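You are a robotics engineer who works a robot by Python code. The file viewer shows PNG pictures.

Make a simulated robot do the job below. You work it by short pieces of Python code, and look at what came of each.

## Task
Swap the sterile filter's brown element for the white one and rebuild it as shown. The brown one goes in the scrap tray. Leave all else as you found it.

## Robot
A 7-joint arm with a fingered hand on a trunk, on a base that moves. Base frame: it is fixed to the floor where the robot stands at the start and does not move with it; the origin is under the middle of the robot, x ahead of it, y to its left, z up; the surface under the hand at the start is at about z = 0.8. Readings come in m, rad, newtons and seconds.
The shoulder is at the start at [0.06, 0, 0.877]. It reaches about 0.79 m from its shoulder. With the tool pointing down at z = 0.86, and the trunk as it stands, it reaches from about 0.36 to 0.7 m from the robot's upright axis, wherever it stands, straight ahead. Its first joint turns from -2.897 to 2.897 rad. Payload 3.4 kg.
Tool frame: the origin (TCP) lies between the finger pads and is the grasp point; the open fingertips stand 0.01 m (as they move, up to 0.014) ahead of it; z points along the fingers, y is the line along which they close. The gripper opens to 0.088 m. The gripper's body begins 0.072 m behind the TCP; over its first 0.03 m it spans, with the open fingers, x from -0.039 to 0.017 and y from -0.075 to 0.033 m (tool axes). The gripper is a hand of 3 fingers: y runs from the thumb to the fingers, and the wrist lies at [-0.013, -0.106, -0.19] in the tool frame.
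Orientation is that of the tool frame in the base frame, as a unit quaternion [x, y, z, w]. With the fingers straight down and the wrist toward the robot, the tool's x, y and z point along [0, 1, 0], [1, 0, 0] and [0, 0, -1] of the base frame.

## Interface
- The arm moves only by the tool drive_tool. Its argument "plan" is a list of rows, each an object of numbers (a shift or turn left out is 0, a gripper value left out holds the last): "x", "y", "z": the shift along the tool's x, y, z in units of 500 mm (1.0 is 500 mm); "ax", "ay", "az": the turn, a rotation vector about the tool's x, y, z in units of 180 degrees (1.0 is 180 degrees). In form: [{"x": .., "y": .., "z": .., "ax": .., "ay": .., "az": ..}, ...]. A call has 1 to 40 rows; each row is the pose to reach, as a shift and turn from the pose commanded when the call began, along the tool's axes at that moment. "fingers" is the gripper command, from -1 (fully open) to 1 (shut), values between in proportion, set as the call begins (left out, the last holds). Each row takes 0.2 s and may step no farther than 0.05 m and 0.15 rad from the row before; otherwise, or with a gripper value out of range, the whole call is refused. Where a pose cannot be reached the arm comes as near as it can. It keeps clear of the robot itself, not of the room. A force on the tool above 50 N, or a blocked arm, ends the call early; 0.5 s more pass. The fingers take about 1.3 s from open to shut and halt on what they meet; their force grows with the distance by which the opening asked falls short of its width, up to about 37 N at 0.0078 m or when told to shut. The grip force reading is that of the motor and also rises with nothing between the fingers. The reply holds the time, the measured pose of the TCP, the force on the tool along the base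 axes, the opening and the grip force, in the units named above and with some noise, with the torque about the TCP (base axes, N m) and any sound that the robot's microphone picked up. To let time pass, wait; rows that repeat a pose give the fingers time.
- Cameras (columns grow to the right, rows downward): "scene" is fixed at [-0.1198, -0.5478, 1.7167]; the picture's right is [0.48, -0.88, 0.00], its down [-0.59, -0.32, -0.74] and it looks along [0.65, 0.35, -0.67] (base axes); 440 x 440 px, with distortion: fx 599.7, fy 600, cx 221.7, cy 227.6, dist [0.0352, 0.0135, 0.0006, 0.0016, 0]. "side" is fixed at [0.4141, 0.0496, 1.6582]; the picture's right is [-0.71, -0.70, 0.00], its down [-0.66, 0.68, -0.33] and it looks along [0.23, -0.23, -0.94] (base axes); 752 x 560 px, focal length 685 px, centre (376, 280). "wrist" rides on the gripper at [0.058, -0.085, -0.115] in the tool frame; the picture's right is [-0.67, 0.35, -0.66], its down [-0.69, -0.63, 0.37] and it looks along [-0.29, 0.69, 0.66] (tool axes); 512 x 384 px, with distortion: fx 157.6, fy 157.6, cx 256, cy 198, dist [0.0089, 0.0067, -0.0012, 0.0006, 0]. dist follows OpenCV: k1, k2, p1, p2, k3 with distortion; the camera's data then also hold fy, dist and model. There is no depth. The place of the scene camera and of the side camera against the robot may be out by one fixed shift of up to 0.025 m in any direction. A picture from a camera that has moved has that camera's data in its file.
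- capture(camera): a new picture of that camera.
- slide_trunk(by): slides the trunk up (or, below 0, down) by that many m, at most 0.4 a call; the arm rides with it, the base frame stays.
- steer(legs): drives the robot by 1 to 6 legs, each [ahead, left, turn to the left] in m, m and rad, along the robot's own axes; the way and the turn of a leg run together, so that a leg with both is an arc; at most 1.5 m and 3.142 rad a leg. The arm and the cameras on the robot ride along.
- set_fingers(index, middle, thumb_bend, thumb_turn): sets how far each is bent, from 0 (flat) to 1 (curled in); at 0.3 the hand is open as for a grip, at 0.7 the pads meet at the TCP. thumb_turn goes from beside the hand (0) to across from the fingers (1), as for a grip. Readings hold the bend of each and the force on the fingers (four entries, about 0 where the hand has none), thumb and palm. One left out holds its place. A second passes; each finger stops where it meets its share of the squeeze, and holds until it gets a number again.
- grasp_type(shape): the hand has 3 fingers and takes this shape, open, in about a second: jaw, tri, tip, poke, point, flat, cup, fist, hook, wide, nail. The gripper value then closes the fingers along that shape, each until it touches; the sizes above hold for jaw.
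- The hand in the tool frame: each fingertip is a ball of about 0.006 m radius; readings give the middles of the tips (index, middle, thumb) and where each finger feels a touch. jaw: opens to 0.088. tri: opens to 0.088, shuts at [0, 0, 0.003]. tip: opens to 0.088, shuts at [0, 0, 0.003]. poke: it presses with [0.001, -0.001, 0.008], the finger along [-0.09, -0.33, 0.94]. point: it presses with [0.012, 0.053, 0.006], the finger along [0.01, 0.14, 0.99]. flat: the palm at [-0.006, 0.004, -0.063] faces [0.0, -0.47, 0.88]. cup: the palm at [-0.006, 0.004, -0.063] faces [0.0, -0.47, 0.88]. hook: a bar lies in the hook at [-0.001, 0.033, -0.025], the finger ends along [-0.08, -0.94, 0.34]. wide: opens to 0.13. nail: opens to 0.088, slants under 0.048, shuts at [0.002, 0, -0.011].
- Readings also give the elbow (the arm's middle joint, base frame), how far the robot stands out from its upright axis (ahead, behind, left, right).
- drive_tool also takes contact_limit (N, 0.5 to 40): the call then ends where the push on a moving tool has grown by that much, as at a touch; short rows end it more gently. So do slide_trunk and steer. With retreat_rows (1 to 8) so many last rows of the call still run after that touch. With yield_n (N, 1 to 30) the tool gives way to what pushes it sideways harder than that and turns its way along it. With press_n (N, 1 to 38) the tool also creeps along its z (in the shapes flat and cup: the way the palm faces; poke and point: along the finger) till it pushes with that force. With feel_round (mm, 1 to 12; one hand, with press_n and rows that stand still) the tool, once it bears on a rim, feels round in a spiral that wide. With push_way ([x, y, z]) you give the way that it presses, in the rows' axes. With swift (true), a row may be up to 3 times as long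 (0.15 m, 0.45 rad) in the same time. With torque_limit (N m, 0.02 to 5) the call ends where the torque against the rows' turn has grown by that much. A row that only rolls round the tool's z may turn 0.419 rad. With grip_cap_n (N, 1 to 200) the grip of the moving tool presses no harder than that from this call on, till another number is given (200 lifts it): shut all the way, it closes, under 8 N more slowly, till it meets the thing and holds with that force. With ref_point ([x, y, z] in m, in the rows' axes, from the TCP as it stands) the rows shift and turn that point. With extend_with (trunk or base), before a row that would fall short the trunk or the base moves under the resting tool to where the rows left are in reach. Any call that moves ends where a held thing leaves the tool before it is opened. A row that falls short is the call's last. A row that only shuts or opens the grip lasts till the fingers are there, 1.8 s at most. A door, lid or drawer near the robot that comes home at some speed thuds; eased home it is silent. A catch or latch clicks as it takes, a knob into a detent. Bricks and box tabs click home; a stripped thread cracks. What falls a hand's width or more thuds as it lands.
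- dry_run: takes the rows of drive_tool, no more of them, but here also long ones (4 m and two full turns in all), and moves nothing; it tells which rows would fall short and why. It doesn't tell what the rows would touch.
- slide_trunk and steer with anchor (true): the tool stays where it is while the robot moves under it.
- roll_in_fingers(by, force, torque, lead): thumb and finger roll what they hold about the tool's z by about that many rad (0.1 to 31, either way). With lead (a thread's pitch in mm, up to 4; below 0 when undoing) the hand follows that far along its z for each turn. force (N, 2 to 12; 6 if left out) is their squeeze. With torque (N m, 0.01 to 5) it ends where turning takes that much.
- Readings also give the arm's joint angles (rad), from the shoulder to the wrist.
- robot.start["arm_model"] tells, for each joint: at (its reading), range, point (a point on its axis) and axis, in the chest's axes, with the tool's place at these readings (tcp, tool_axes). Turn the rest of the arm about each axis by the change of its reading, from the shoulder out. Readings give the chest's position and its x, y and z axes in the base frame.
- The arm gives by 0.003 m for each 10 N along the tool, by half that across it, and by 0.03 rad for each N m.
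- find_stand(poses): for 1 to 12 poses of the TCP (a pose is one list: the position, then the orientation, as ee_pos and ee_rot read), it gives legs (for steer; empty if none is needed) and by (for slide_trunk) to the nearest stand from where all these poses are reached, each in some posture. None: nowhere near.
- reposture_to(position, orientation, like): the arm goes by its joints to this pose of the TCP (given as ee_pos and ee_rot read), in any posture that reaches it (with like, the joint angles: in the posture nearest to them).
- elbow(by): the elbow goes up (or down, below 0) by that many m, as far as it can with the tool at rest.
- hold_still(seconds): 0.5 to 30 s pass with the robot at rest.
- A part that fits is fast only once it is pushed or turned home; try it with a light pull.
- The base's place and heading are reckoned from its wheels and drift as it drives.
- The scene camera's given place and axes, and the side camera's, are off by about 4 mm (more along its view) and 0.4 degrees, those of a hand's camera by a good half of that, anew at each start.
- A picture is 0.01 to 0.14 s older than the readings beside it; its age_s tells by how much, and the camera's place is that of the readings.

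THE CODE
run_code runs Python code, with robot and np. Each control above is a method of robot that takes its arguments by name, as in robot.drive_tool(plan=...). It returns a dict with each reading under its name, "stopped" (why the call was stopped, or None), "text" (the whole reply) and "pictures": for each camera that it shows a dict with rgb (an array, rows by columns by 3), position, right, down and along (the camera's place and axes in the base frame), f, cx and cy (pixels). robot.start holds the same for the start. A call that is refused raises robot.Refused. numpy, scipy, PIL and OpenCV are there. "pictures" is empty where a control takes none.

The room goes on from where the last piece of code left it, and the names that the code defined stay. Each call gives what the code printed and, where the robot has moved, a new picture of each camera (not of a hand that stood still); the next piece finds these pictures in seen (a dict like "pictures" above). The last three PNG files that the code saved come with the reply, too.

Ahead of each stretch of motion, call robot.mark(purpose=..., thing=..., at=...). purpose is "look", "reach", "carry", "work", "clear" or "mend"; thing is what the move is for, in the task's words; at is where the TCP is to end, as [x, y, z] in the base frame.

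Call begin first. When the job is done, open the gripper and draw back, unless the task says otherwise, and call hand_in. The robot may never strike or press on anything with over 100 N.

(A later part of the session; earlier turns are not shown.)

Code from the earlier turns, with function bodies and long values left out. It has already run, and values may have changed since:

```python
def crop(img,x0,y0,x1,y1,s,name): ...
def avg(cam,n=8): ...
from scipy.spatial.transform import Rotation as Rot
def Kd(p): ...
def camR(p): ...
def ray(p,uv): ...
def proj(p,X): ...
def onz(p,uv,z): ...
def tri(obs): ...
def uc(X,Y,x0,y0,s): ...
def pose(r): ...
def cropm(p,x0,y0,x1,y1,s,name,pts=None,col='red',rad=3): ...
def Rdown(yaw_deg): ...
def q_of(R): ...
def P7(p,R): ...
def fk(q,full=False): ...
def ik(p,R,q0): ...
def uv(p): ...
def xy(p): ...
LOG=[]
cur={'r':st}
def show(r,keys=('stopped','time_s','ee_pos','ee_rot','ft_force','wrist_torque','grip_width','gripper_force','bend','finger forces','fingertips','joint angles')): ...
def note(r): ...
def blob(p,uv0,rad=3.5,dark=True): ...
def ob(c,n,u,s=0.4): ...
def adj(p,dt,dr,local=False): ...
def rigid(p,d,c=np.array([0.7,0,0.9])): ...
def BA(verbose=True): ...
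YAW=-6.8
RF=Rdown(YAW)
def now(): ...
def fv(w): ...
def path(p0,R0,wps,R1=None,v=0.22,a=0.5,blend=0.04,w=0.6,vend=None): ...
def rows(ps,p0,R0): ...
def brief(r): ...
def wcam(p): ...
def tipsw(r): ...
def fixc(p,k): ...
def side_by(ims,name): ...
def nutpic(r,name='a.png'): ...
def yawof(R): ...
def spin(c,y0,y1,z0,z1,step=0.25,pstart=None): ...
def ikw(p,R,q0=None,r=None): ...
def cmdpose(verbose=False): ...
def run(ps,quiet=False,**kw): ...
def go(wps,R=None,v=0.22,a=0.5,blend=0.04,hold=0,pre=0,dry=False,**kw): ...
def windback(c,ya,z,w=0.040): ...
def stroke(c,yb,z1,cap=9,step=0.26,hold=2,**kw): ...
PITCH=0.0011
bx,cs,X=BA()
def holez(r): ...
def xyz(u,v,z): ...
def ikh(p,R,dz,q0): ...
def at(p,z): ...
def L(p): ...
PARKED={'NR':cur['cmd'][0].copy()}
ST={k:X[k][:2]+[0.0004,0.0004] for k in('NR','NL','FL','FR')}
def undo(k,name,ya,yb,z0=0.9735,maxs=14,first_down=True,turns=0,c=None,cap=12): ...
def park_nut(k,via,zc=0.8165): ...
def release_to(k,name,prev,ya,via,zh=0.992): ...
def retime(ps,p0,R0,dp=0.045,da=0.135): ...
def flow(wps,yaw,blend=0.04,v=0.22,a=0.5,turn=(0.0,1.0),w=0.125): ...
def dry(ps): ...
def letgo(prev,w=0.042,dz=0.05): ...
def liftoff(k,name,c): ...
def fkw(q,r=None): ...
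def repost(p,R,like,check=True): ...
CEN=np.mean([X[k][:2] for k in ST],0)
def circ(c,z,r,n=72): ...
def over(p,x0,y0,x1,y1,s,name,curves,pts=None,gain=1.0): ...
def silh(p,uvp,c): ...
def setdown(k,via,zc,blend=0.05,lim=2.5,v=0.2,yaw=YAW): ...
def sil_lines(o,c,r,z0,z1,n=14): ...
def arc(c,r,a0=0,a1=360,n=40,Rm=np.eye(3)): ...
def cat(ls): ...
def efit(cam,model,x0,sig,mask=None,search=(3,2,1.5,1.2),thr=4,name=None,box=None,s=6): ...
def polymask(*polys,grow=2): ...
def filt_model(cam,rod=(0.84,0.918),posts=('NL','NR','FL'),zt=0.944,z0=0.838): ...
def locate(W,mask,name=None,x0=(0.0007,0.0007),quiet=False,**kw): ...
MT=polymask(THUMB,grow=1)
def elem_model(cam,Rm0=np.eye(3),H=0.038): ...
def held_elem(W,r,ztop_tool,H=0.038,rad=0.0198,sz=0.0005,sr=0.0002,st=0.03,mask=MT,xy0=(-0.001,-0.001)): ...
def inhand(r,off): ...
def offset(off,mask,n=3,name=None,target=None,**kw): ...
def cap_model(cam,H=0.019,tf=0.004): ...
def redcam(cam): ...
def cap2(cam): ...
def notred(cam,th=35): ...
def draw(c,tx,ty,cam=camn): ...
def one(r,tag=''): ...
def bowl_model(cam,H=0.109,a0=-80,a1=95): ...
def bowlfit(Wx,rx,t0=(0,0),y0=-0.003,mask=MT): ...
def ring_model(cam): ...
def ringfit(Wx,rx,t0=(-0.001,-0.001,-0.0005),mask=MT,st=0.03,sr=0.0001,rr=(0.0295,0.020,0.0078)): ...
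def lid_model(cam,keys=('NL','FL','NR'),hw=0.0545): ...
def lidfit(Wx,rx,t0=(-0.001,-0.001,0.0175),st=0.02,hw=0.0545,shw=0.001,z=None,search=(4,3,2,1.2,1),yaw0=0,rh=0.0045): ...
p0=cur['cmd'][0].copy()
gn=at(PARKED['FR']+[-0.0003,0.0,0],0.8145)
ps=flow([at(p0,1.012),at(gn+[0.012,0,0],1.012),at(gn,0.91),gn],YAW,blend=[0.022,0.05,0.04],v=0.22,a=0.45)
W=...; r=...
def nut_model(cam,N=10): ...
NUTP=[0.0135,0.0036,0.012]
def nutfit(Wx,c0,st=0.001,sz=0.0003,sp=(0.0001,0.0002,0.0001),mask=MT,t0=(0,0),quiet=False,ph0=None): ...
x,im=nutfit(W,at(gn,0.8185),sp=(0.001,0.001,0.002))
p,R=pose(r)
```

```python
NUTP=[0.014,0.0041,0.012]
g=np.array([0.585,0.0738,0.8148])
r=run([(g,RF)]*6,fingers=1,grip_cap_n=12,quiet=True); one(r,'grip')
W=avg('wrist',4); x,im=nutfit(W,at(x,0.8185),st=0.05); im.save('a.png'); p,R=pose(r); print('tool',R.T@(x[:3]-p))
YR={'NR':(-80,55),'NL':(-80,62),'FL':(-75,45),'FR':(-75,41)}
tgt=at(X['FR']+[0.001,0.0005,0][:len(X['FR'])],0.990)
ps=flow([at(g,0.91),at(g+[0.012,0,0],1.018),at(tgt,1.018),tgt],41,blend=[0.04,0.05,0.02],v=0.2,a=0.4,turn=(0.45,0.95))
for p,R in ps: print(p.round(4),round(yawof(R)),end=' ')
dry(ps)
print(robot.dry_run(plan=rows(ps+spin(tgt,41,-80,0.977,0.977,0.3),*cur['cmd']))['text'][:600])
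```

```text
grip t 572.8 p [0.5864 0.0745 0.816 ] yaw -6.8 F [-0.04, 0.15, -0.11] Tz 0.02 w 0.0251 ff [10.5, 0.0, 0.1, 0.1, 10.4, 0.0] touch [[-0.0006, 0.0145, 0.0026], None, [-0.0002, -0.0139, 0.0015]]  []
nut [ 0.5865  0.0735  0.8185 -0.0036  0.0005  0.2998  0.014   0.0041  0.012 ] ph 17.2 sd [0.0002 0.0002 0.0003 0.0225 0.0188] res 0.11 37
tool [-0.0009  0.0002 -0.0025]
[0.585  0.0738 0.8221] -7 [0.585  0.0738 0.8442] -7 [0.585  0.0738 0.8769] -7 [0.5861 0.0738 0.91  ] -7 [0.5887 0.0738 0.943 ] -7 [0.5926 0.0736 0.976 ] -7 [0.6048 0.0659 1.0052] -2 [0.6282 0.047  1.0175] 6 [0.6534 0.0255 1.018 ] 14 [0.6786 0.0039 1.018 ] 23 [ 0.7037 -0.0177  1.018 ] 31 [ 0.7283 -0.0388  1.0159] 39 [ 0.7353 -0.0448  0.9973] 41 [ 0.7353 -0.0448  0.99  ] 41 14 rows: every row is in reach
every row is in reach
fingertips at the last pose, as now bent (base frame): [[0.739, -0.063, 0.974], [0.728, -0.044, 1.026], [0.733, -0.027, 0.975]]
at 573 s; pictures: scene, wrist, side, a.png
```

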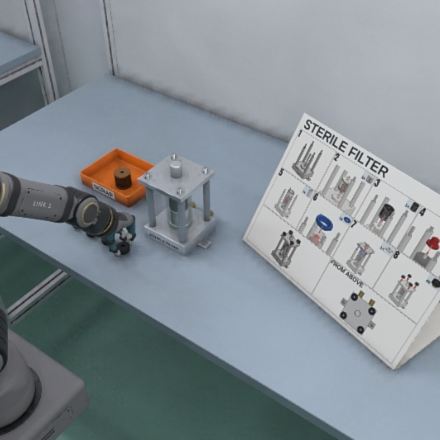

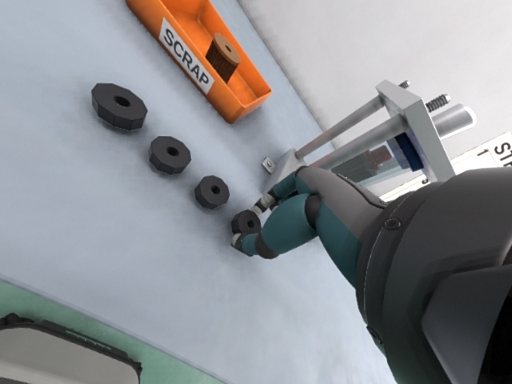

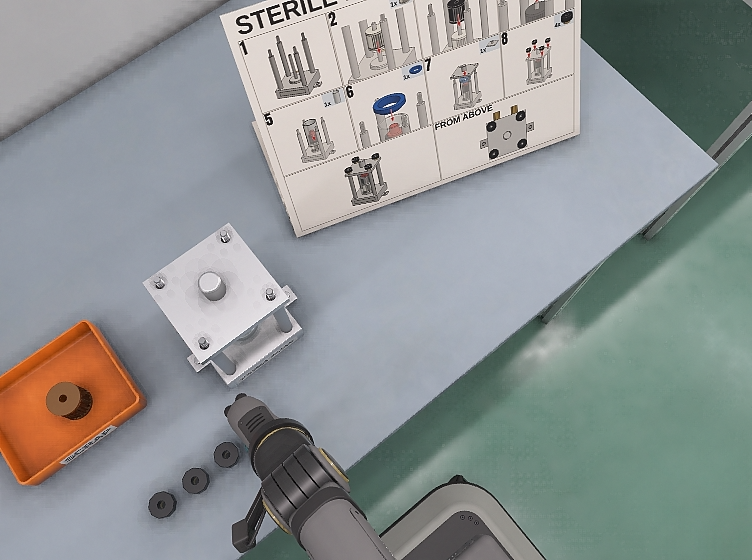

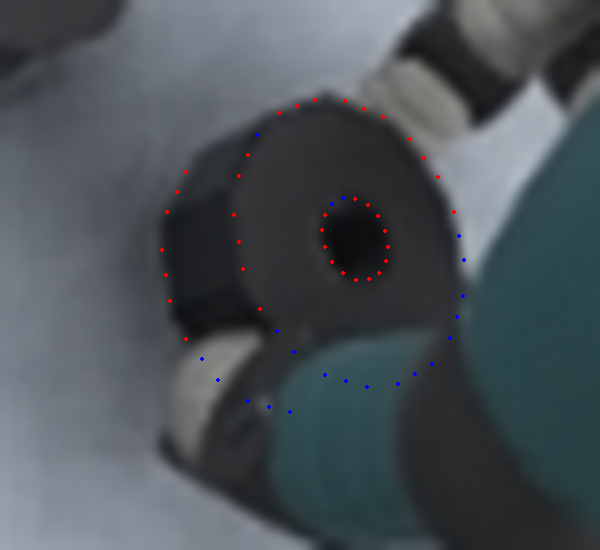

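```python
SX={k:X[k][:2]+np.array([0.0006,0.0004]) for k in('NR','NL','FL','FR')}
off=np.array([-0.0006,-0.0002,0.0])
tgt=at(SX['FR']-(Rdown(41)@off)[:2],0.9905)
robot.mark(purpose='carry',thing='thumb nut',at=L(at(tgt,0.978)))
ps=flow([at(g,0.91),at(g+[0.012,0,0],1.018),at(tgt,1.018),tgt],41,blend=[0.04,0.05,0.02],v=0.2,a=0.4,turn=(0.45,0.95))
r=run(ps,quiet=True); one(r,'carry'); print(r['joint angles'],tgt)
W=avg('wrist',6); p,R=pose(r); x,im=nutfit(W,p+R@[-0.0005,0,-0.003],st=0.05); print('tool',R.T@(x[:3]-p))
cam=wcam(W)
side_by([im,over(cam,130,130,330,330,4,None,[circ(SX[k],0.9705,0.003) for k in SX]+[circ(SX[k],0.958,0.0048) for k in SX])],'a.png')
C=avg('scene',10); over(fixc(C,'C'),180,135,230,190,14,'b.png',[circ(SX['FR'],0.9705,0.003),circ(x,x[2],0.014)])
```

```text
carry t 576.1 p [ 0.7345 -0.0442  0.9904] yaw 41.1 F [0.2, 0.2, -0.3] Tz 0.03 w 0.0247 ff [10.2, 0.0, 0.0, 0.1, 10.1, 0.1] touch [[-0.0017, 0.0146, 0.0029], None, [-0.0002, -0.0138, 0.0022]]  []
[0.49, 0.71, 0.443, 0.759, 0.26, 1.374, -1.035] [ 0.7347 -0.0443  0.9905]
nut [ 0.7343 -0.0437  0.9934 -0.0361  0.0067  0.445   0.0143  0.0041  0.012 ] ph 25.5 sd [0.0003 0.0001 0.0003 0.0245 0.0134] res 0.03 41
tool [ 0.0006  0.0002 -0.003 ]
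at 576 s; pictures: scene, wrist, side, a.png, b.png
```

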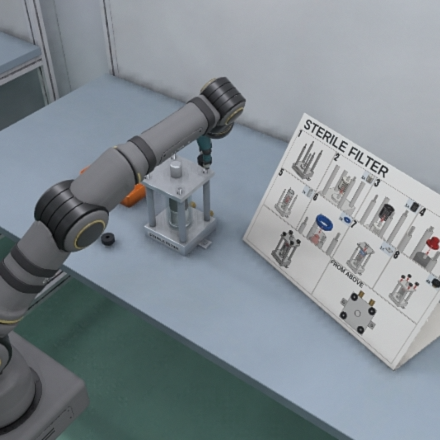

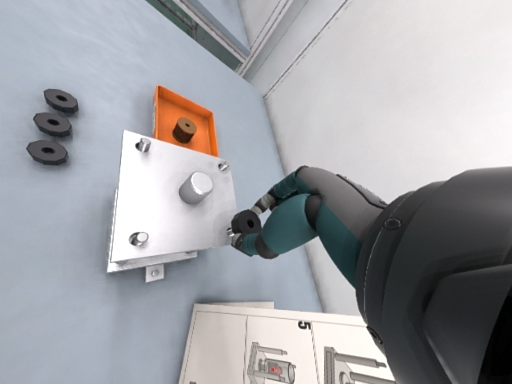

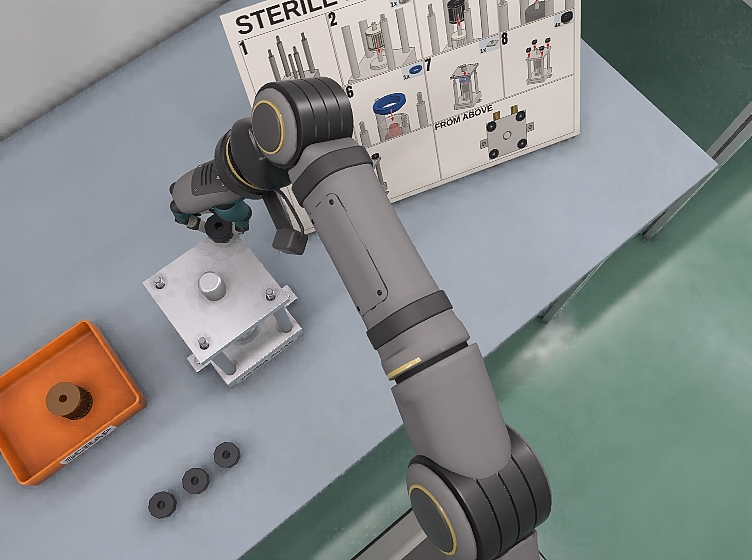

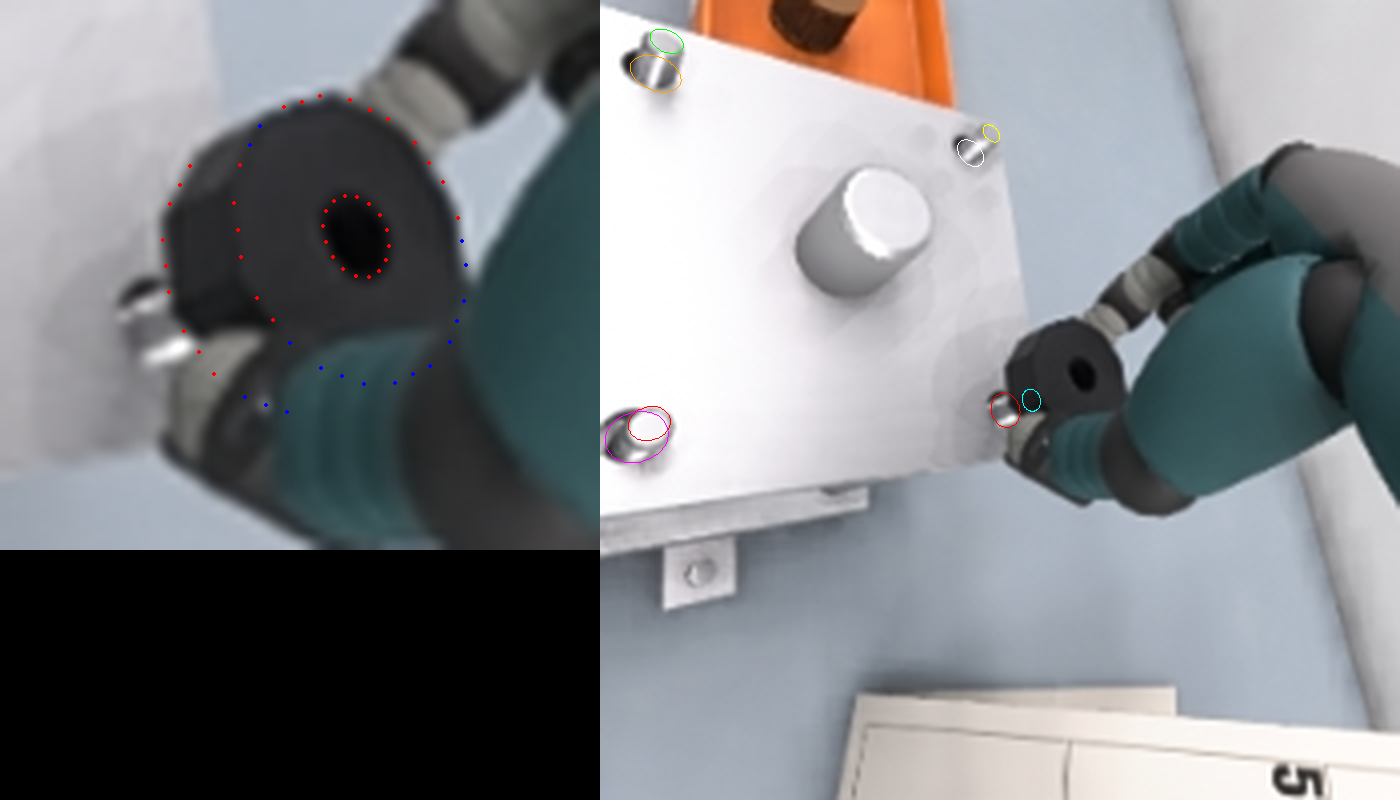

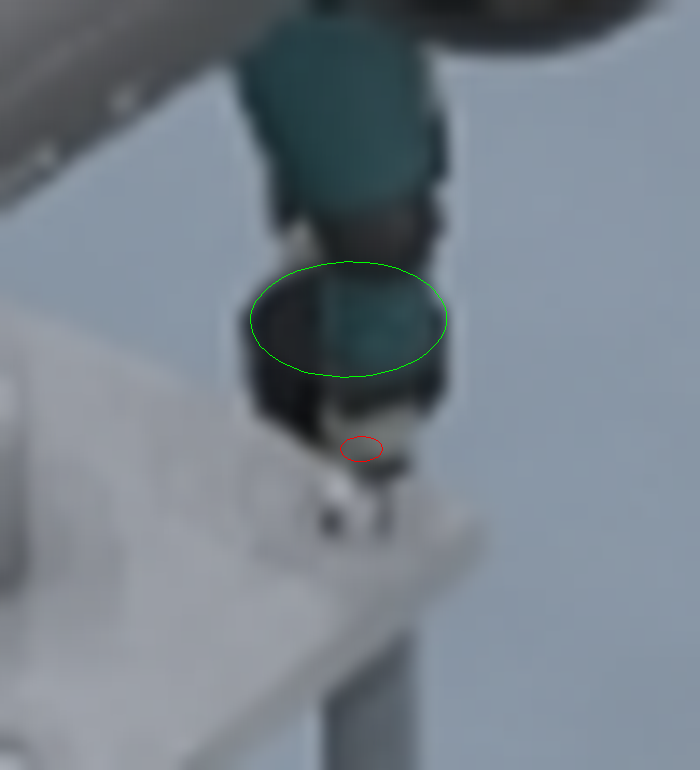

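```python
c=np.array([0.7351,-0.0449]); R1=Rdown(41)
r=run([(at(c,z),R1) for z in np.arange(0.989,0.9735,-0.0025)],contact_limit=2.5,quiet=True); one(r,'on'); print(cur['cmd'][0])
W=avg('wrist',6); p,R=pose(r); x,im=nutfit(W,p+R@[0,0,-0.003],st=0.05); print('tool',R.T@(x[:3]-p)); im.save('a.png')
```

```text
on t 578.2 p [ 0.7364 -0.0451  0.9775] yaw 40.9 F [0.2, 0.2, -0.9] Tz -0.01 w 0.0246 ff [10.6, 0.0, 0.0, 0.0, 10.6, 0.0] touch [[-0.0012, 0.015, 0.003], None, [0.0004, -0.0143, 0.0022]] stopped in row 7: the force on the tool changed by as much as was aske []
[ 0.7358 -0.0447  0.9779]
nut [ 0.7345 -0.0455  0.9805 -0.0294 -0.0076 -0.2045  0.014   0.004   0.012 ] ph 24.3 sd [0.0003 0.0001 0.0003 0.0233 0.0138] res 0.09 37
tool [ 0.0009 -0.0017 -0.003 ]
at 578 s; pictures: scene, wrist, side, a.png
```

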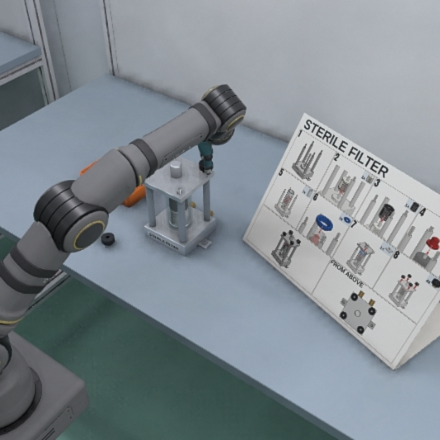

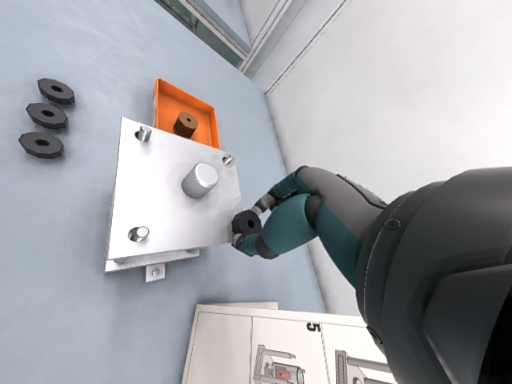

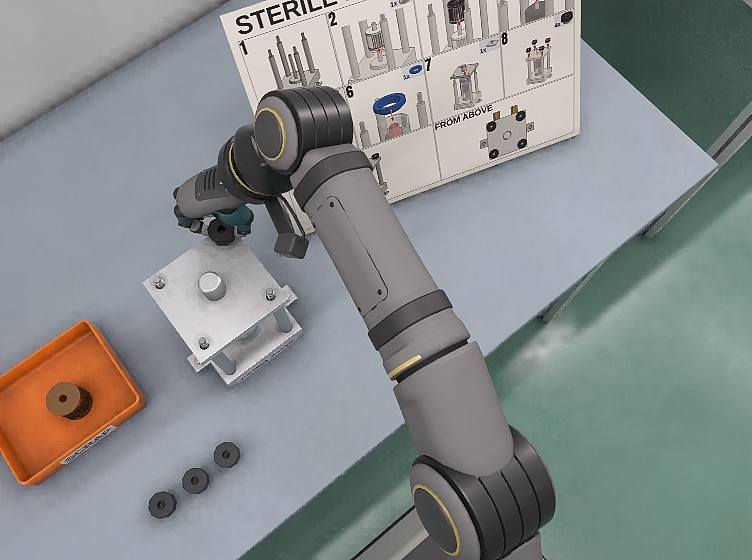

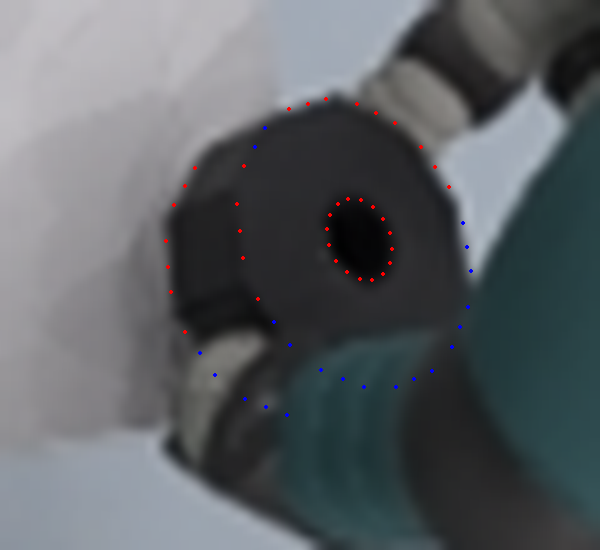

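```python
def screw(k,c,z,turns=0.0,n=3,first=False,cap=12,lim=0.15,yr=None):
    lo,hi=yr or YR[k]
    for i in range(n):
        if i or not first:
            r=windback(c,hi,z)
            if r['stopped']: one(r,'back'); return 'blocked',c,z,turns
        h=holez(cur['r']); y0=yawof(cur['cmd'][1]); d=(y0-lo)/360
        push=0.0012 if turns<0.7 else 0.0003
        r=stroke(c,lo,z-PITCH*d-push,cap=cap,hold=0,torque_limit=lim)
        d=(y0-yawof(pose(r)[1]))/360; turns+=d; z-=PITCH*d
        print('top',h.round(4),'turns %.2f'%turns,end=' '); one(r)
        F=np.array(r['ft_force'])
        if r['stopped']: return 'stop',c,z,turns
        if np.linalg.norm(F)>12: return 'force',c,z,turns
        c=c+np.clip(F[:2],-4,4)*0.00005
    return 'more',c,z,turns
YR['FR']=(-80,41)
robot.mark(purpose='work',thing='thumb nut',at=L(at(c,0.9737)))
st,c,z,turns=screw('FR',np.array([0.7353,-0.045]),0.9772,n=3,first=True); print(st,c,z,turns)
W=avg('wrist',4); cropm(W,200,180,295,280,7,'a.png')
```

```text
top [ 0.736  -0.0453  0.9787] turns 0.34  t 581.0 p [ 0.735  -0.0457  0.9762] yaw -80.0 F [3.4, 1.2, 1.6] Tz 0.02 w 0.025 ff [11.0, 0.0, 0.0, 0.0, 11.6, 0.0] touch [[0.0004, 0.0148, 0.0028], None, [-0.0003, -0.0142, 0.0017]]  []
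top [ 0.7342 -0.0459  0.9809] turns 0.67  t 588.4 p [ 0.7344 -0.0451  0.9761] yaw -79.9 F [2.6, 0.4, 2.1] Tz 0.0 w 0.0246 ff [10.6, 0.0, 0.0, 0.0, 10.5, 0.1] touch [[0.0008, 0.0155, 0.0033], None, [0.0011, -0.0135, 0.0016]]  []
top [ 0.7348 -0.046   0.9819] turns 1.01  t 595.6 p [ 0.7352 -0.0444  0.9755] yaw -79.9 F [0.9, -1.1, 1.5] Tz 0.06 w 0.0266 ff [11.0, 0.0, 0.1, 0.0, 10.1, 0.0] touch [[0.0016, 0.0137, 0.0023], None, [0.0011, -0.0145, 0.002]]  []
more [ 0.7356 -0.045 ] 0.9760913412603432 1.0078715815061368
at 596 s; pictures: scene, wrist, side, a.png
```

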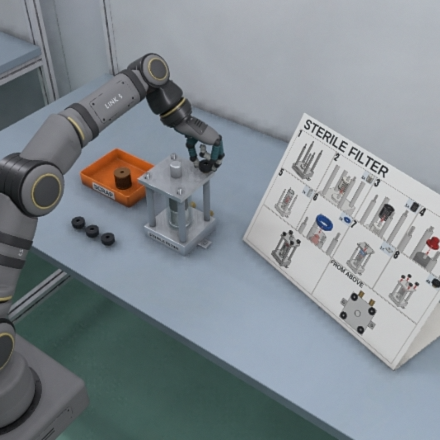

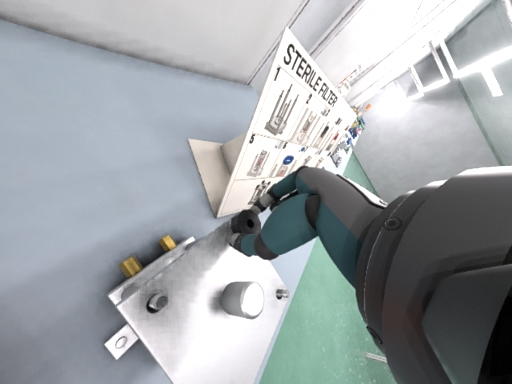

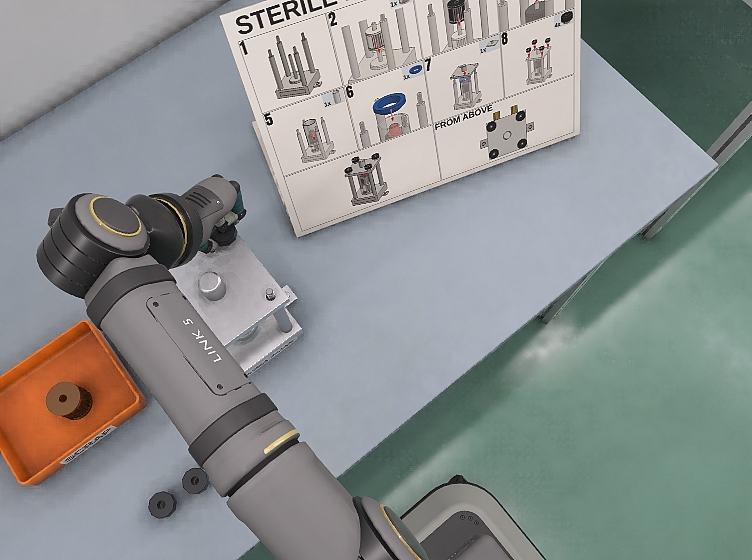

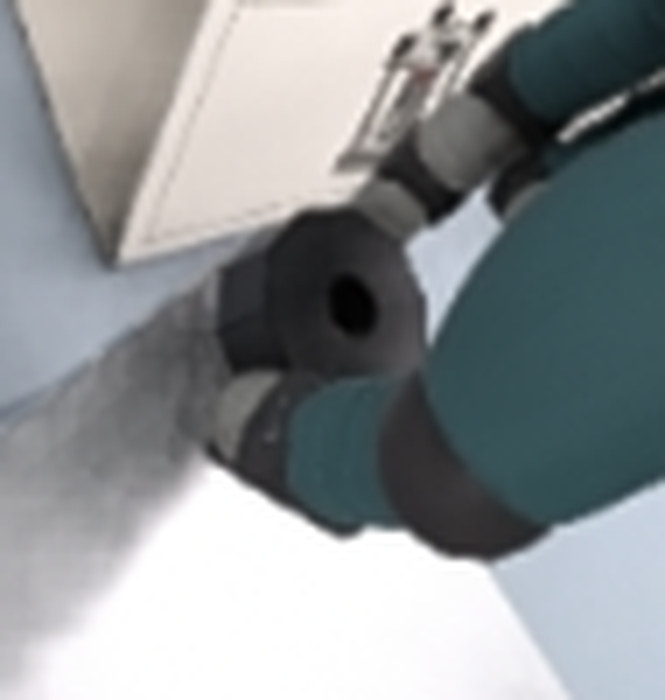

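```python
C=avg('scene',16); C0=robot.start['pictures']['scene']
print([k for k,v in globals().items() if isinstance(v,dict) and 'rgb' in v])
cv=[circ(X['FR'],0.9776,0.0144),circ(X['FR'],0.9656,0.0144)]
side_by([over(fixc(C,'C'),190,148,222,182,22,None,cv,gain=1.5),over(fixc(cs['C'],'C'),190,148,222,182,22,None,cv,gain=1.5)],'a.png')
W=avg('wrist',6); p,R=pose(cur['r']); cam=wcam(W)
over(cam,130,190,300,330,6,'b.png',[circ(SX[k],0.9705,0.003) for k in SX]+[circ(SX['FR'],0.9776,0.0041),circ(SX['FR'],0.981,0.0041)])
```

```text
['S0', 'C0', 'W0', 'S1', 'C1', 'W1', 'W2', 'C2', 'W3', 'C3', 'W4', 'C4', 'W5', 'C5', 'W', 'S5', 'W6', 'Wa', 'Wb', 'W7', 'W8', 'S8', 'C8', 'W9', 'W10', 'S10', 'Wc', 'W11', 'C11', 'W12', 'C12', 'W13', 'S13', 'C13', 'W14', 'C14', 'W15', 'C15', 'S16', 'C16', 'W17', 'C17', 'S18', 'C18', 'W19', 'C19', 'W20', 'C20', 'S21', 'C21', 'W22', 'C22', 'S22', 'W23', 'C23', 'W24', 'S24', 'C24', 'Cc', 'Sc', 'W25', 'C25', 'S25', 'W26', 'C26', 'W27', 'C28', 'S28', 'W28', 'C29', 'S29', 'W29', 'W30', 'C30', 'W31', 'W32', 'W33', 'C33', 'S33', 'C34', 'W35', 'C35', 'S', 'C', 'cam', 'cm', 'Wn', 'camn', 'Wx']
at 596 s; pictures: a.png, b.png
```

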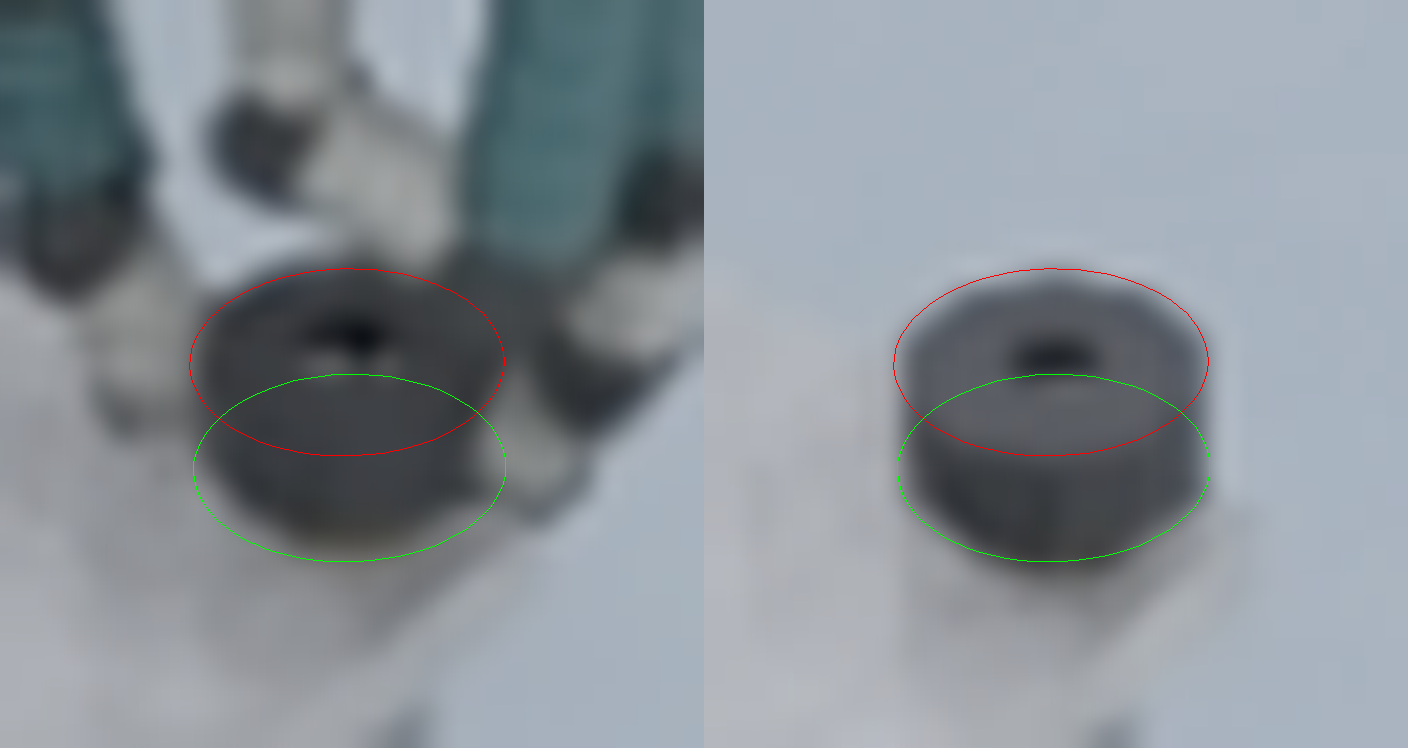

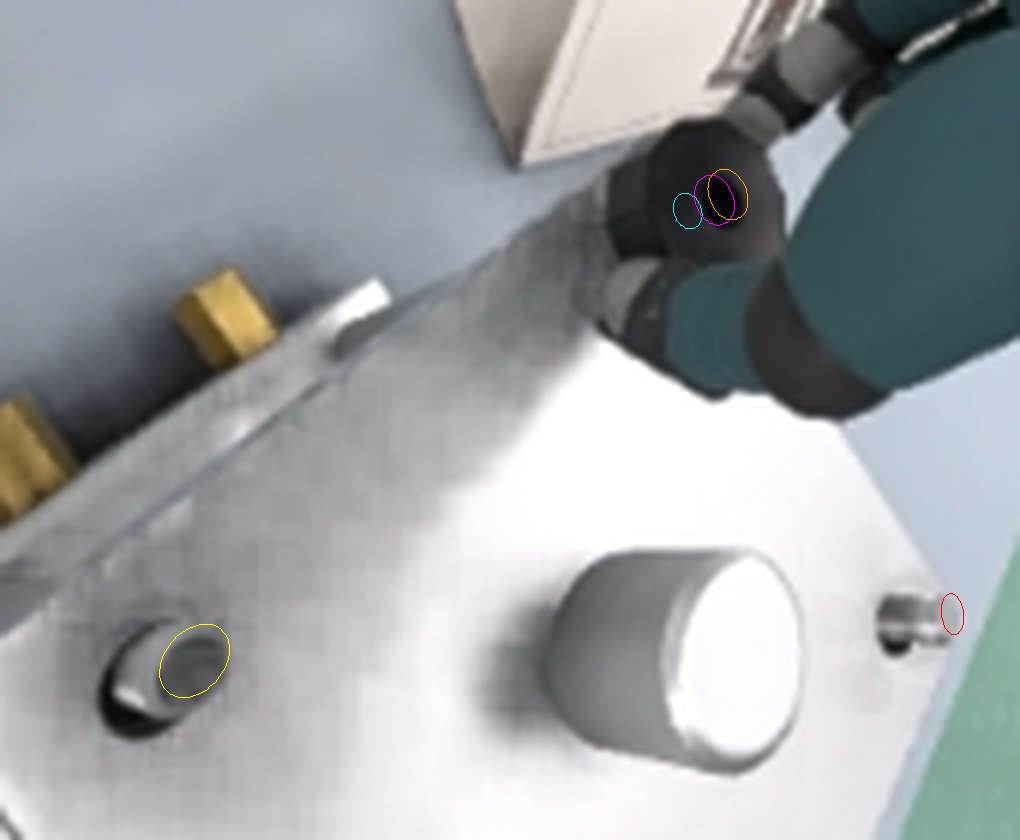

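```python
st,c,z,turns=screw('FR',c,z,turns,n=5); print(st,c,z,turns)
C=avg('scene',16)
side_by([over(fixc(C,'C'),190,148,222,182,22,None,cv,gain=1.5),over(fixc(cs['C'],'C'),190,148,222,182,22,None,cv,gain=1.5)],'a.png')
```

```text
top [ 0.7339 -0.0455  0.9807] turns 1.34  t 602.5 p [ 0.7349 -0.0441  0.9763] yaw -79.9 F [0.8, 2.1, -0.3] Tz 0.04 w 0.0254 ff [8.9, 0.1, 0.0, 0.0, 11.1, 0.0] touch [[-0.0004, 0.0154, 0.0025], None, [0.0012, -0.0136, 0.002]]  []
top [ 0.735  -0.0443  0.9792] turns 1.68  t 610.2 p [ 0.7354 -0.0448  0.9737] yaw -79.9 F [1.0, 2.6, 2.0] Tz 0.01 w 0.0229 ff [10.3, 0.0, 0.1, 0.1, 12.5, 0.1] touch [[0.0001, 0.015, 0.0022], None, [0.0014, -0.014, 0.0026]]  []
top [ 0.7336 -0.0445  0.9803] turns 2.02  t 617.4 p [ 0.7347 -0.0451  0.9742] yaw -79.9 F [1.3, -0.1, 0.9] Tz 0.04 w 0.024 ff [11.7, 0.2, 0.0, 0.0, 11.7, 0.0] touch [[0.0003, 0.015, 0.0036], None, [-0.0006, -0.014, 0.003]]  []
top [ 0.7343 -0.0443  0.9791] turns 2.35  t 624.6 p [ 0.7354 -0.0448  0.9744] yaw -79.8 F [2.2, 1.1, 0.3] Tz 0.04 w 0.0238 ff [5.0, 0.1, 0.0, 0.0, 5.8, 0.0] touch [[-0.0009, 0.0155, 0.0039], None, [0.001, -0.015, 0.0031]]  []
top [ 0.7346 -0.0451  0.9803] turns 2.69  t 632.0 p [ 0.7363 -0.044   0.9738] yaw -80.0 F [1.0, -1.0, 0.3] Tz 0.02 w 0.0219 ff [12.8, 0.0, 0.0, 0.1, 11.7, 0.1] touch [[-0.0002, 0.0146, 0.0027], None, [0.0014, -0.0143, 0.0012]]  []
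more [ 0.736  -0.0447] 0.9742442332776173 2.687060656711603
at 632 s; pictures: scene, wrist, side, a.png
```

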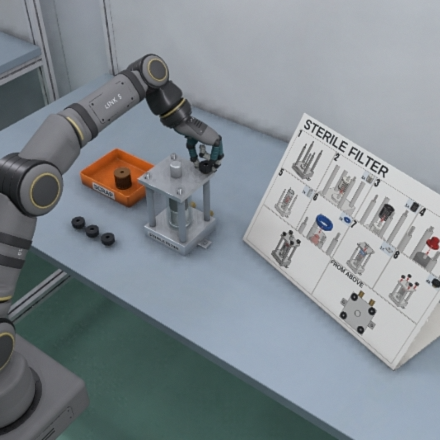

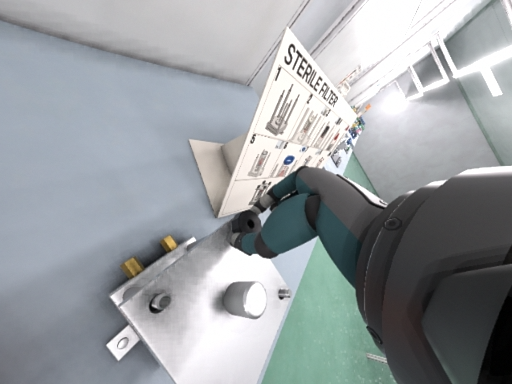

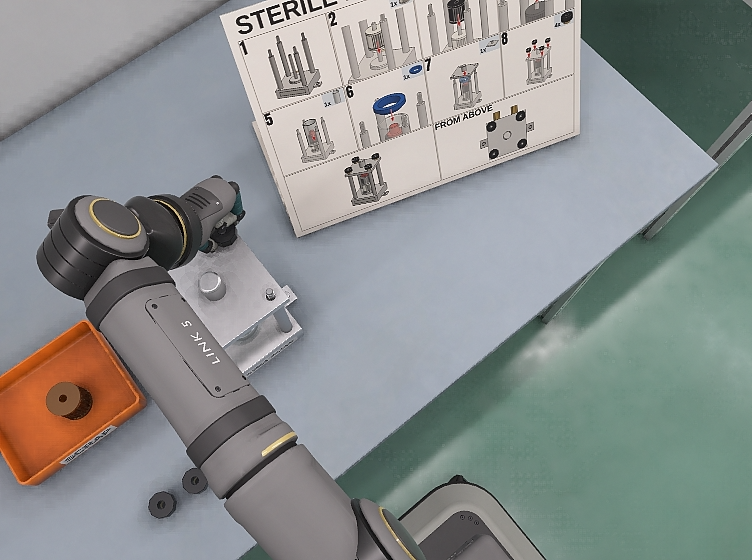

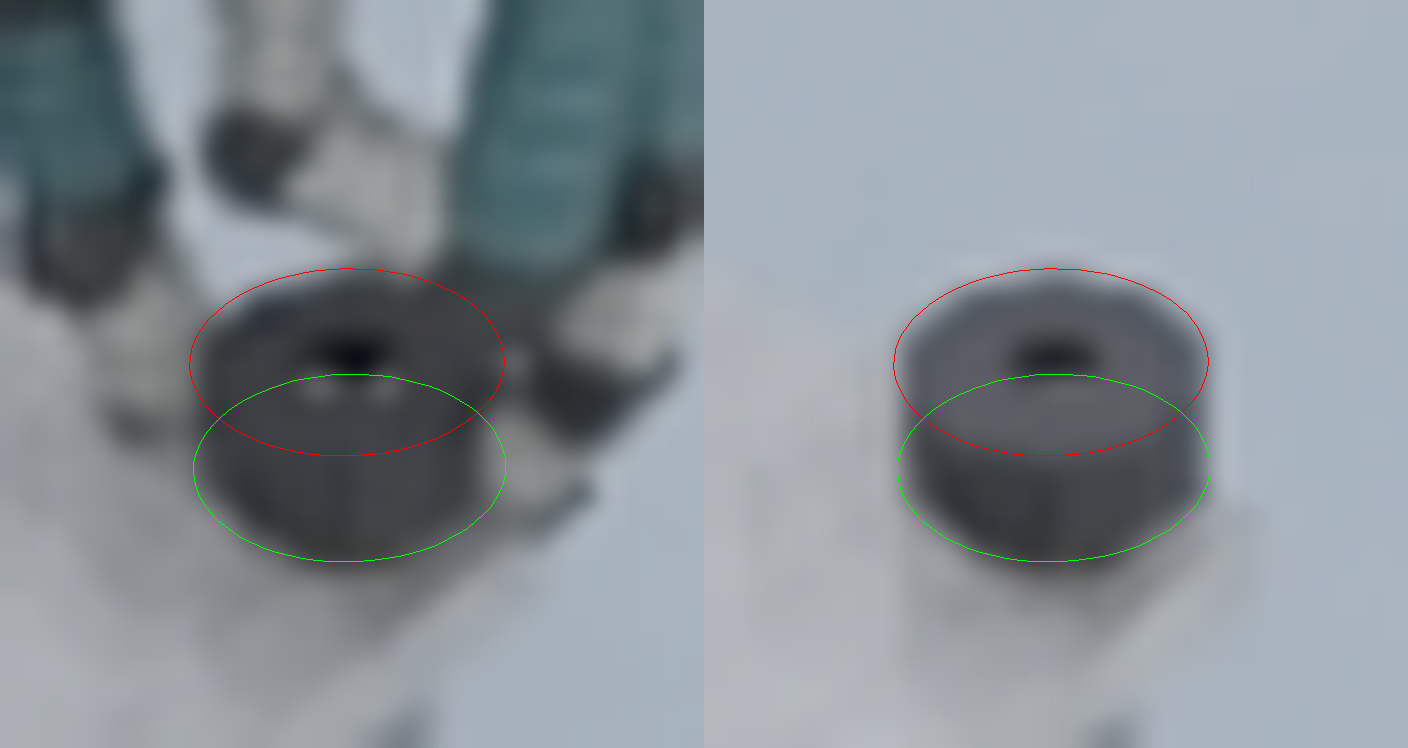

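```python
def laststroke(k,c,z,turns,cap=18,lim=0.2,step=0.17,yr=None):
    lo,hi=yr or YR[k]
    r=windback(c,hi,z)
    if r['stopped']: one(r,'back'); return 'blocked',z,turns
    y0=yawof(cur['cmd'][1]); d=(y0-lo)/360
    r=stroke(c,lo,z-PITCH*d-0.0002,cap=cap,step=step,hold=0,torque_limit=lim)
    d=(y0-yawof(pose(r)[1]))/360; turns+=d; z-=PITCH*d
    print('turns %.2f'%turns,end=' '); one(r); print(r['stopped'],'cmd yaw %.1f'%yawof(cur['cmd'][1]))
    return ('stop' if r['stopped'] else 'more'),z,turns
st,z,turns=laststroke('FR',c,z,turns)
W=avg('wrist',4); p,R=pose(cur['r']); x,im=nutfit(W,at(SX['FR'],0.9776),st=0.01); im.save('a.png')
```

```text
turns 3.02  t 640.4 p [ 0.7351 -0.0457  0.9715] yaw -79.9 F [3.1, -0.5, 0.1] Tz 0.01 w 0.0234 ff [7.2, 0.0, 0.1, 0.0, 6.7, 0.0] touch [[0.0009, 0.0138, 0.0035], None, [0.0013, -0.015, 0.0023]]  []
None cmd yaw -80.0
nut [ 0.7351 -0.0454  0.9776  0.0026  0.0036  0.0331  0.014   0.0041  0.012 ] ph 1.9 sd [0.0001 0.0003 0.0003 0.0098 0.0111] res 0.11 41
at 640 s; pictures: scene, wrist, side, a.png
```

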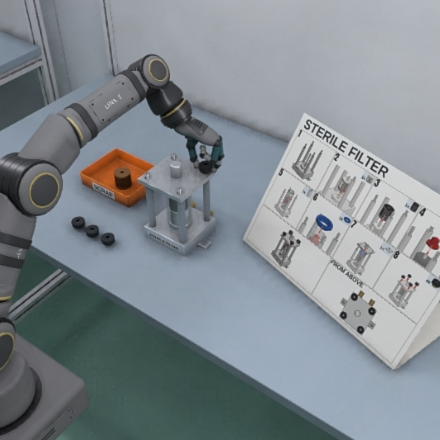

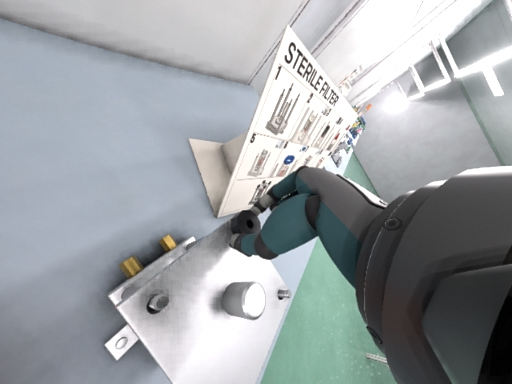

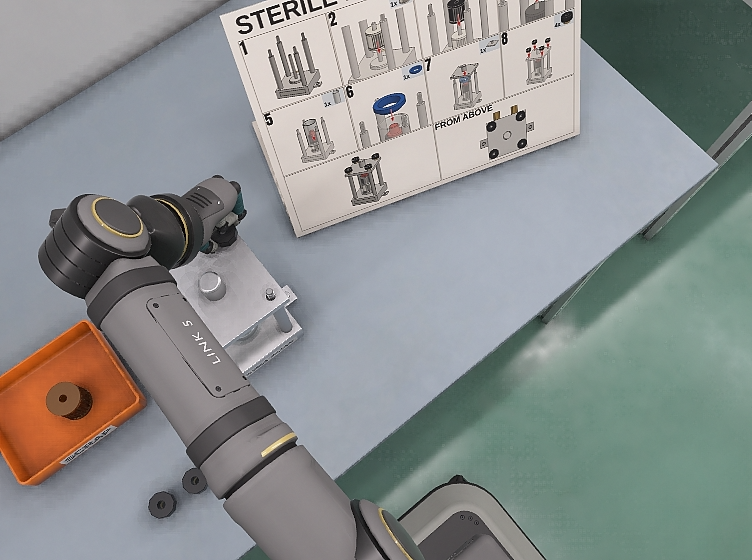

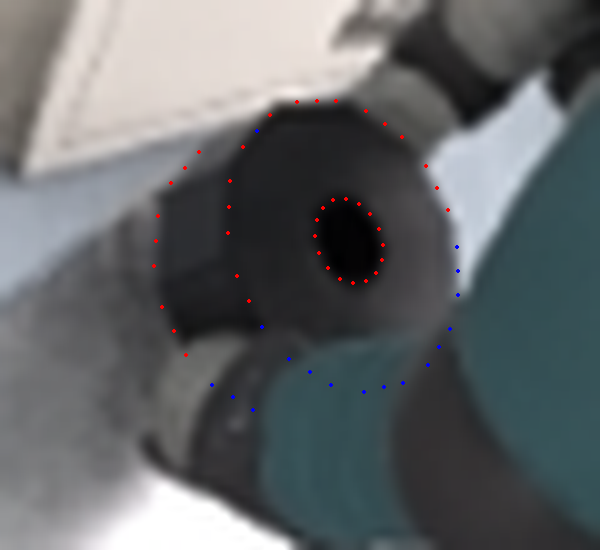

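```python
def nph(k,tag=''):
    W=avg('wrist',3); x,im=nutfit(W,at(SX[k],0.9778),st=0.005,quiet=True); print(tag,'nut phase %.1f'%(np.degrees(x[5])%36),x[:2].round(4)); return im
def laststroke(k,c,z,turns,cap=18,lim=0.2,step=0.17,yr=None):
    lo,hi=yr or YR[k]
    r=windback(c,hi,z)
    if r['stopped']: one(r,'back'); return 'blocked',z,turns
    nph(k,'open')
    p,R=cur['cmd']; y0=yawof(R); d=(y0-lo)/360
    r=run([(p,R)]*4+spin(c,y0,lo,z,z-PITCH*d*0.5,step),quiet=True,fingers=1,grip_cap_n=cap,torque_limit=lim)
    d=(y0-yawof(pose(r)[1]))/360; turns+=d; z-=PITCH*d
    print('turns %.2f (%.1f deg)'%(turns,d*360),end=' '); one(r); print(r['stopped'],'cmd yaw %.1f'%yawof(cur['cmd'][1]))
    nph(k,'end').save('a.png')
    return ('stop' if r['stopped'] else 'more'),z,turns
st,z,turns=laststroke('FR',c,0.9738,turns)
```

```text
open nut phase 3.7 [ 0.7338 -0.044 ]
turns 3.28 (92.2 deg)  t 649.0 p [ 0.7361 -0.0447  0.973 ] yaw -51.2 F [2.2, 0.8, 0.3] Tz 0.15 w 0.0208 ff [16.8, 0.0, 0.0, 0.1, 15.5, 0.1] touch [[0.0, 0.0139, 0.0035], None, [0.0001, -0.0147, 0.002]] stopped in row 17: the torque grew by the amount asked; the commanded  []
stopped in row 17: the torque grew by the amount asked; the commanded pose is now the measured one cmd yaw -51.5
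end nut phase 4.5 [ 0.7346 -0.0456]
at 649 s; pictures: scene, wrist, side, a.png
```

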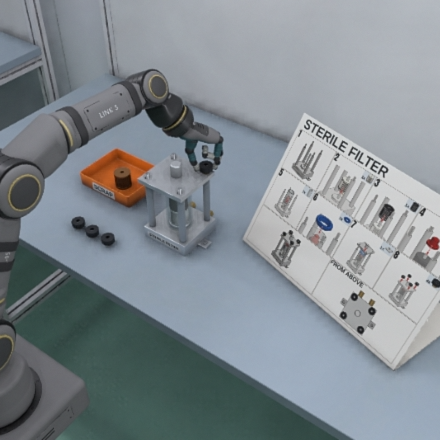

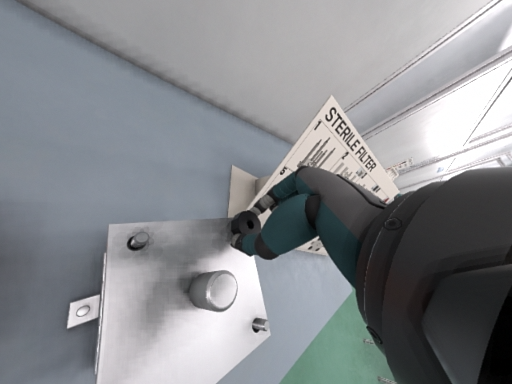

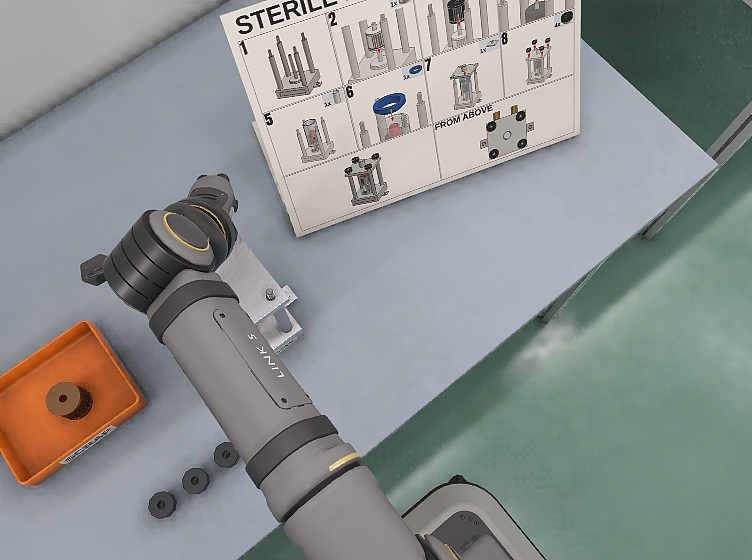

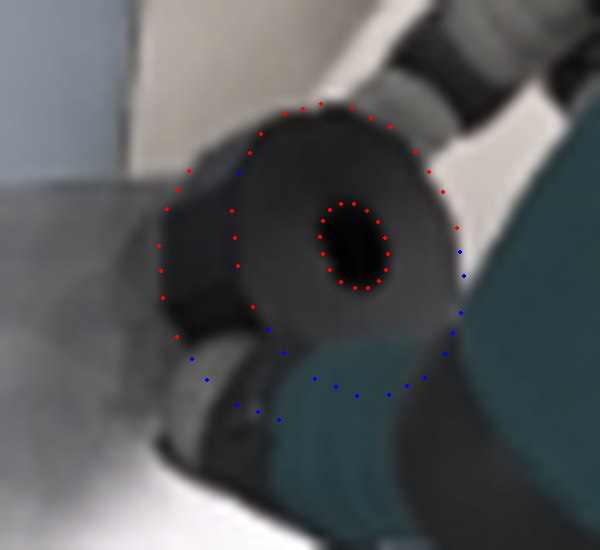

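```python
p,R=cur['cmd']; y0=yawof(R); cc=at((p[:2]+c)/2,p[2])
r=run([(cc,Rdown(y0-d)) for d in (3,6,9,12,15,15,15)],quiet=True,torque_limit=0.16); one(r,'snug'); nph('FR','end').save('a.png')
# phases of the four tight nuts at the start, from the side camera
ims=[]
for k in('FR','NR','FL','NL'):
    cam=cs['S']; u=proj(cam,at(X[k],0.9776))[0].astype(int); best=None
    for ph in np.radians([0,9,18,27]):
        res=efit(cam,nut_model(cam),list(at(X[k],0.9776))+[0,0,ph]+NUTP,[0.002,0.002,0.0001,0.001,0.001,0.3,0.0003,0.0002,0.0001],None,search=(1.5,1.2,1),box=(u[0]-22,u[1]-22,u[0]+26,u[1]+26),s=8,thr=2)
        if best is None or res[2]/res[3]<best[2]/best[3]: best=res
    print(k,np.degrees(best[0][5])%36,best[2]); ims.append(best[4])
side_by(ims,'b.png')
```

```text
snug t 651.6 p [ 0.7362 -0.0446  0.9728] yaw -65.7 F [1.48, -0.67, 0.72] Tz 0.32 w 0.0208 ff [19.3, 0.1, 0.0, 0.0, 18.0, 0.0] touch [[0.0008, 0.0135, 0.0044], None, [-0.0011, -0.0156, 0.0023]]  []
end nut phase 31.4 [ 0.7339 -0.0446]
FR 10.094350851664458 0.11499266086300708
NR 11.630606471708452 0.13019032152034443
FL 11.439269246831948 0.07236549330138577
NL 10.975137457680423 0.10857382875978853
at 652 s; pictures: scene, wrist, side, a.png, b.png
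```

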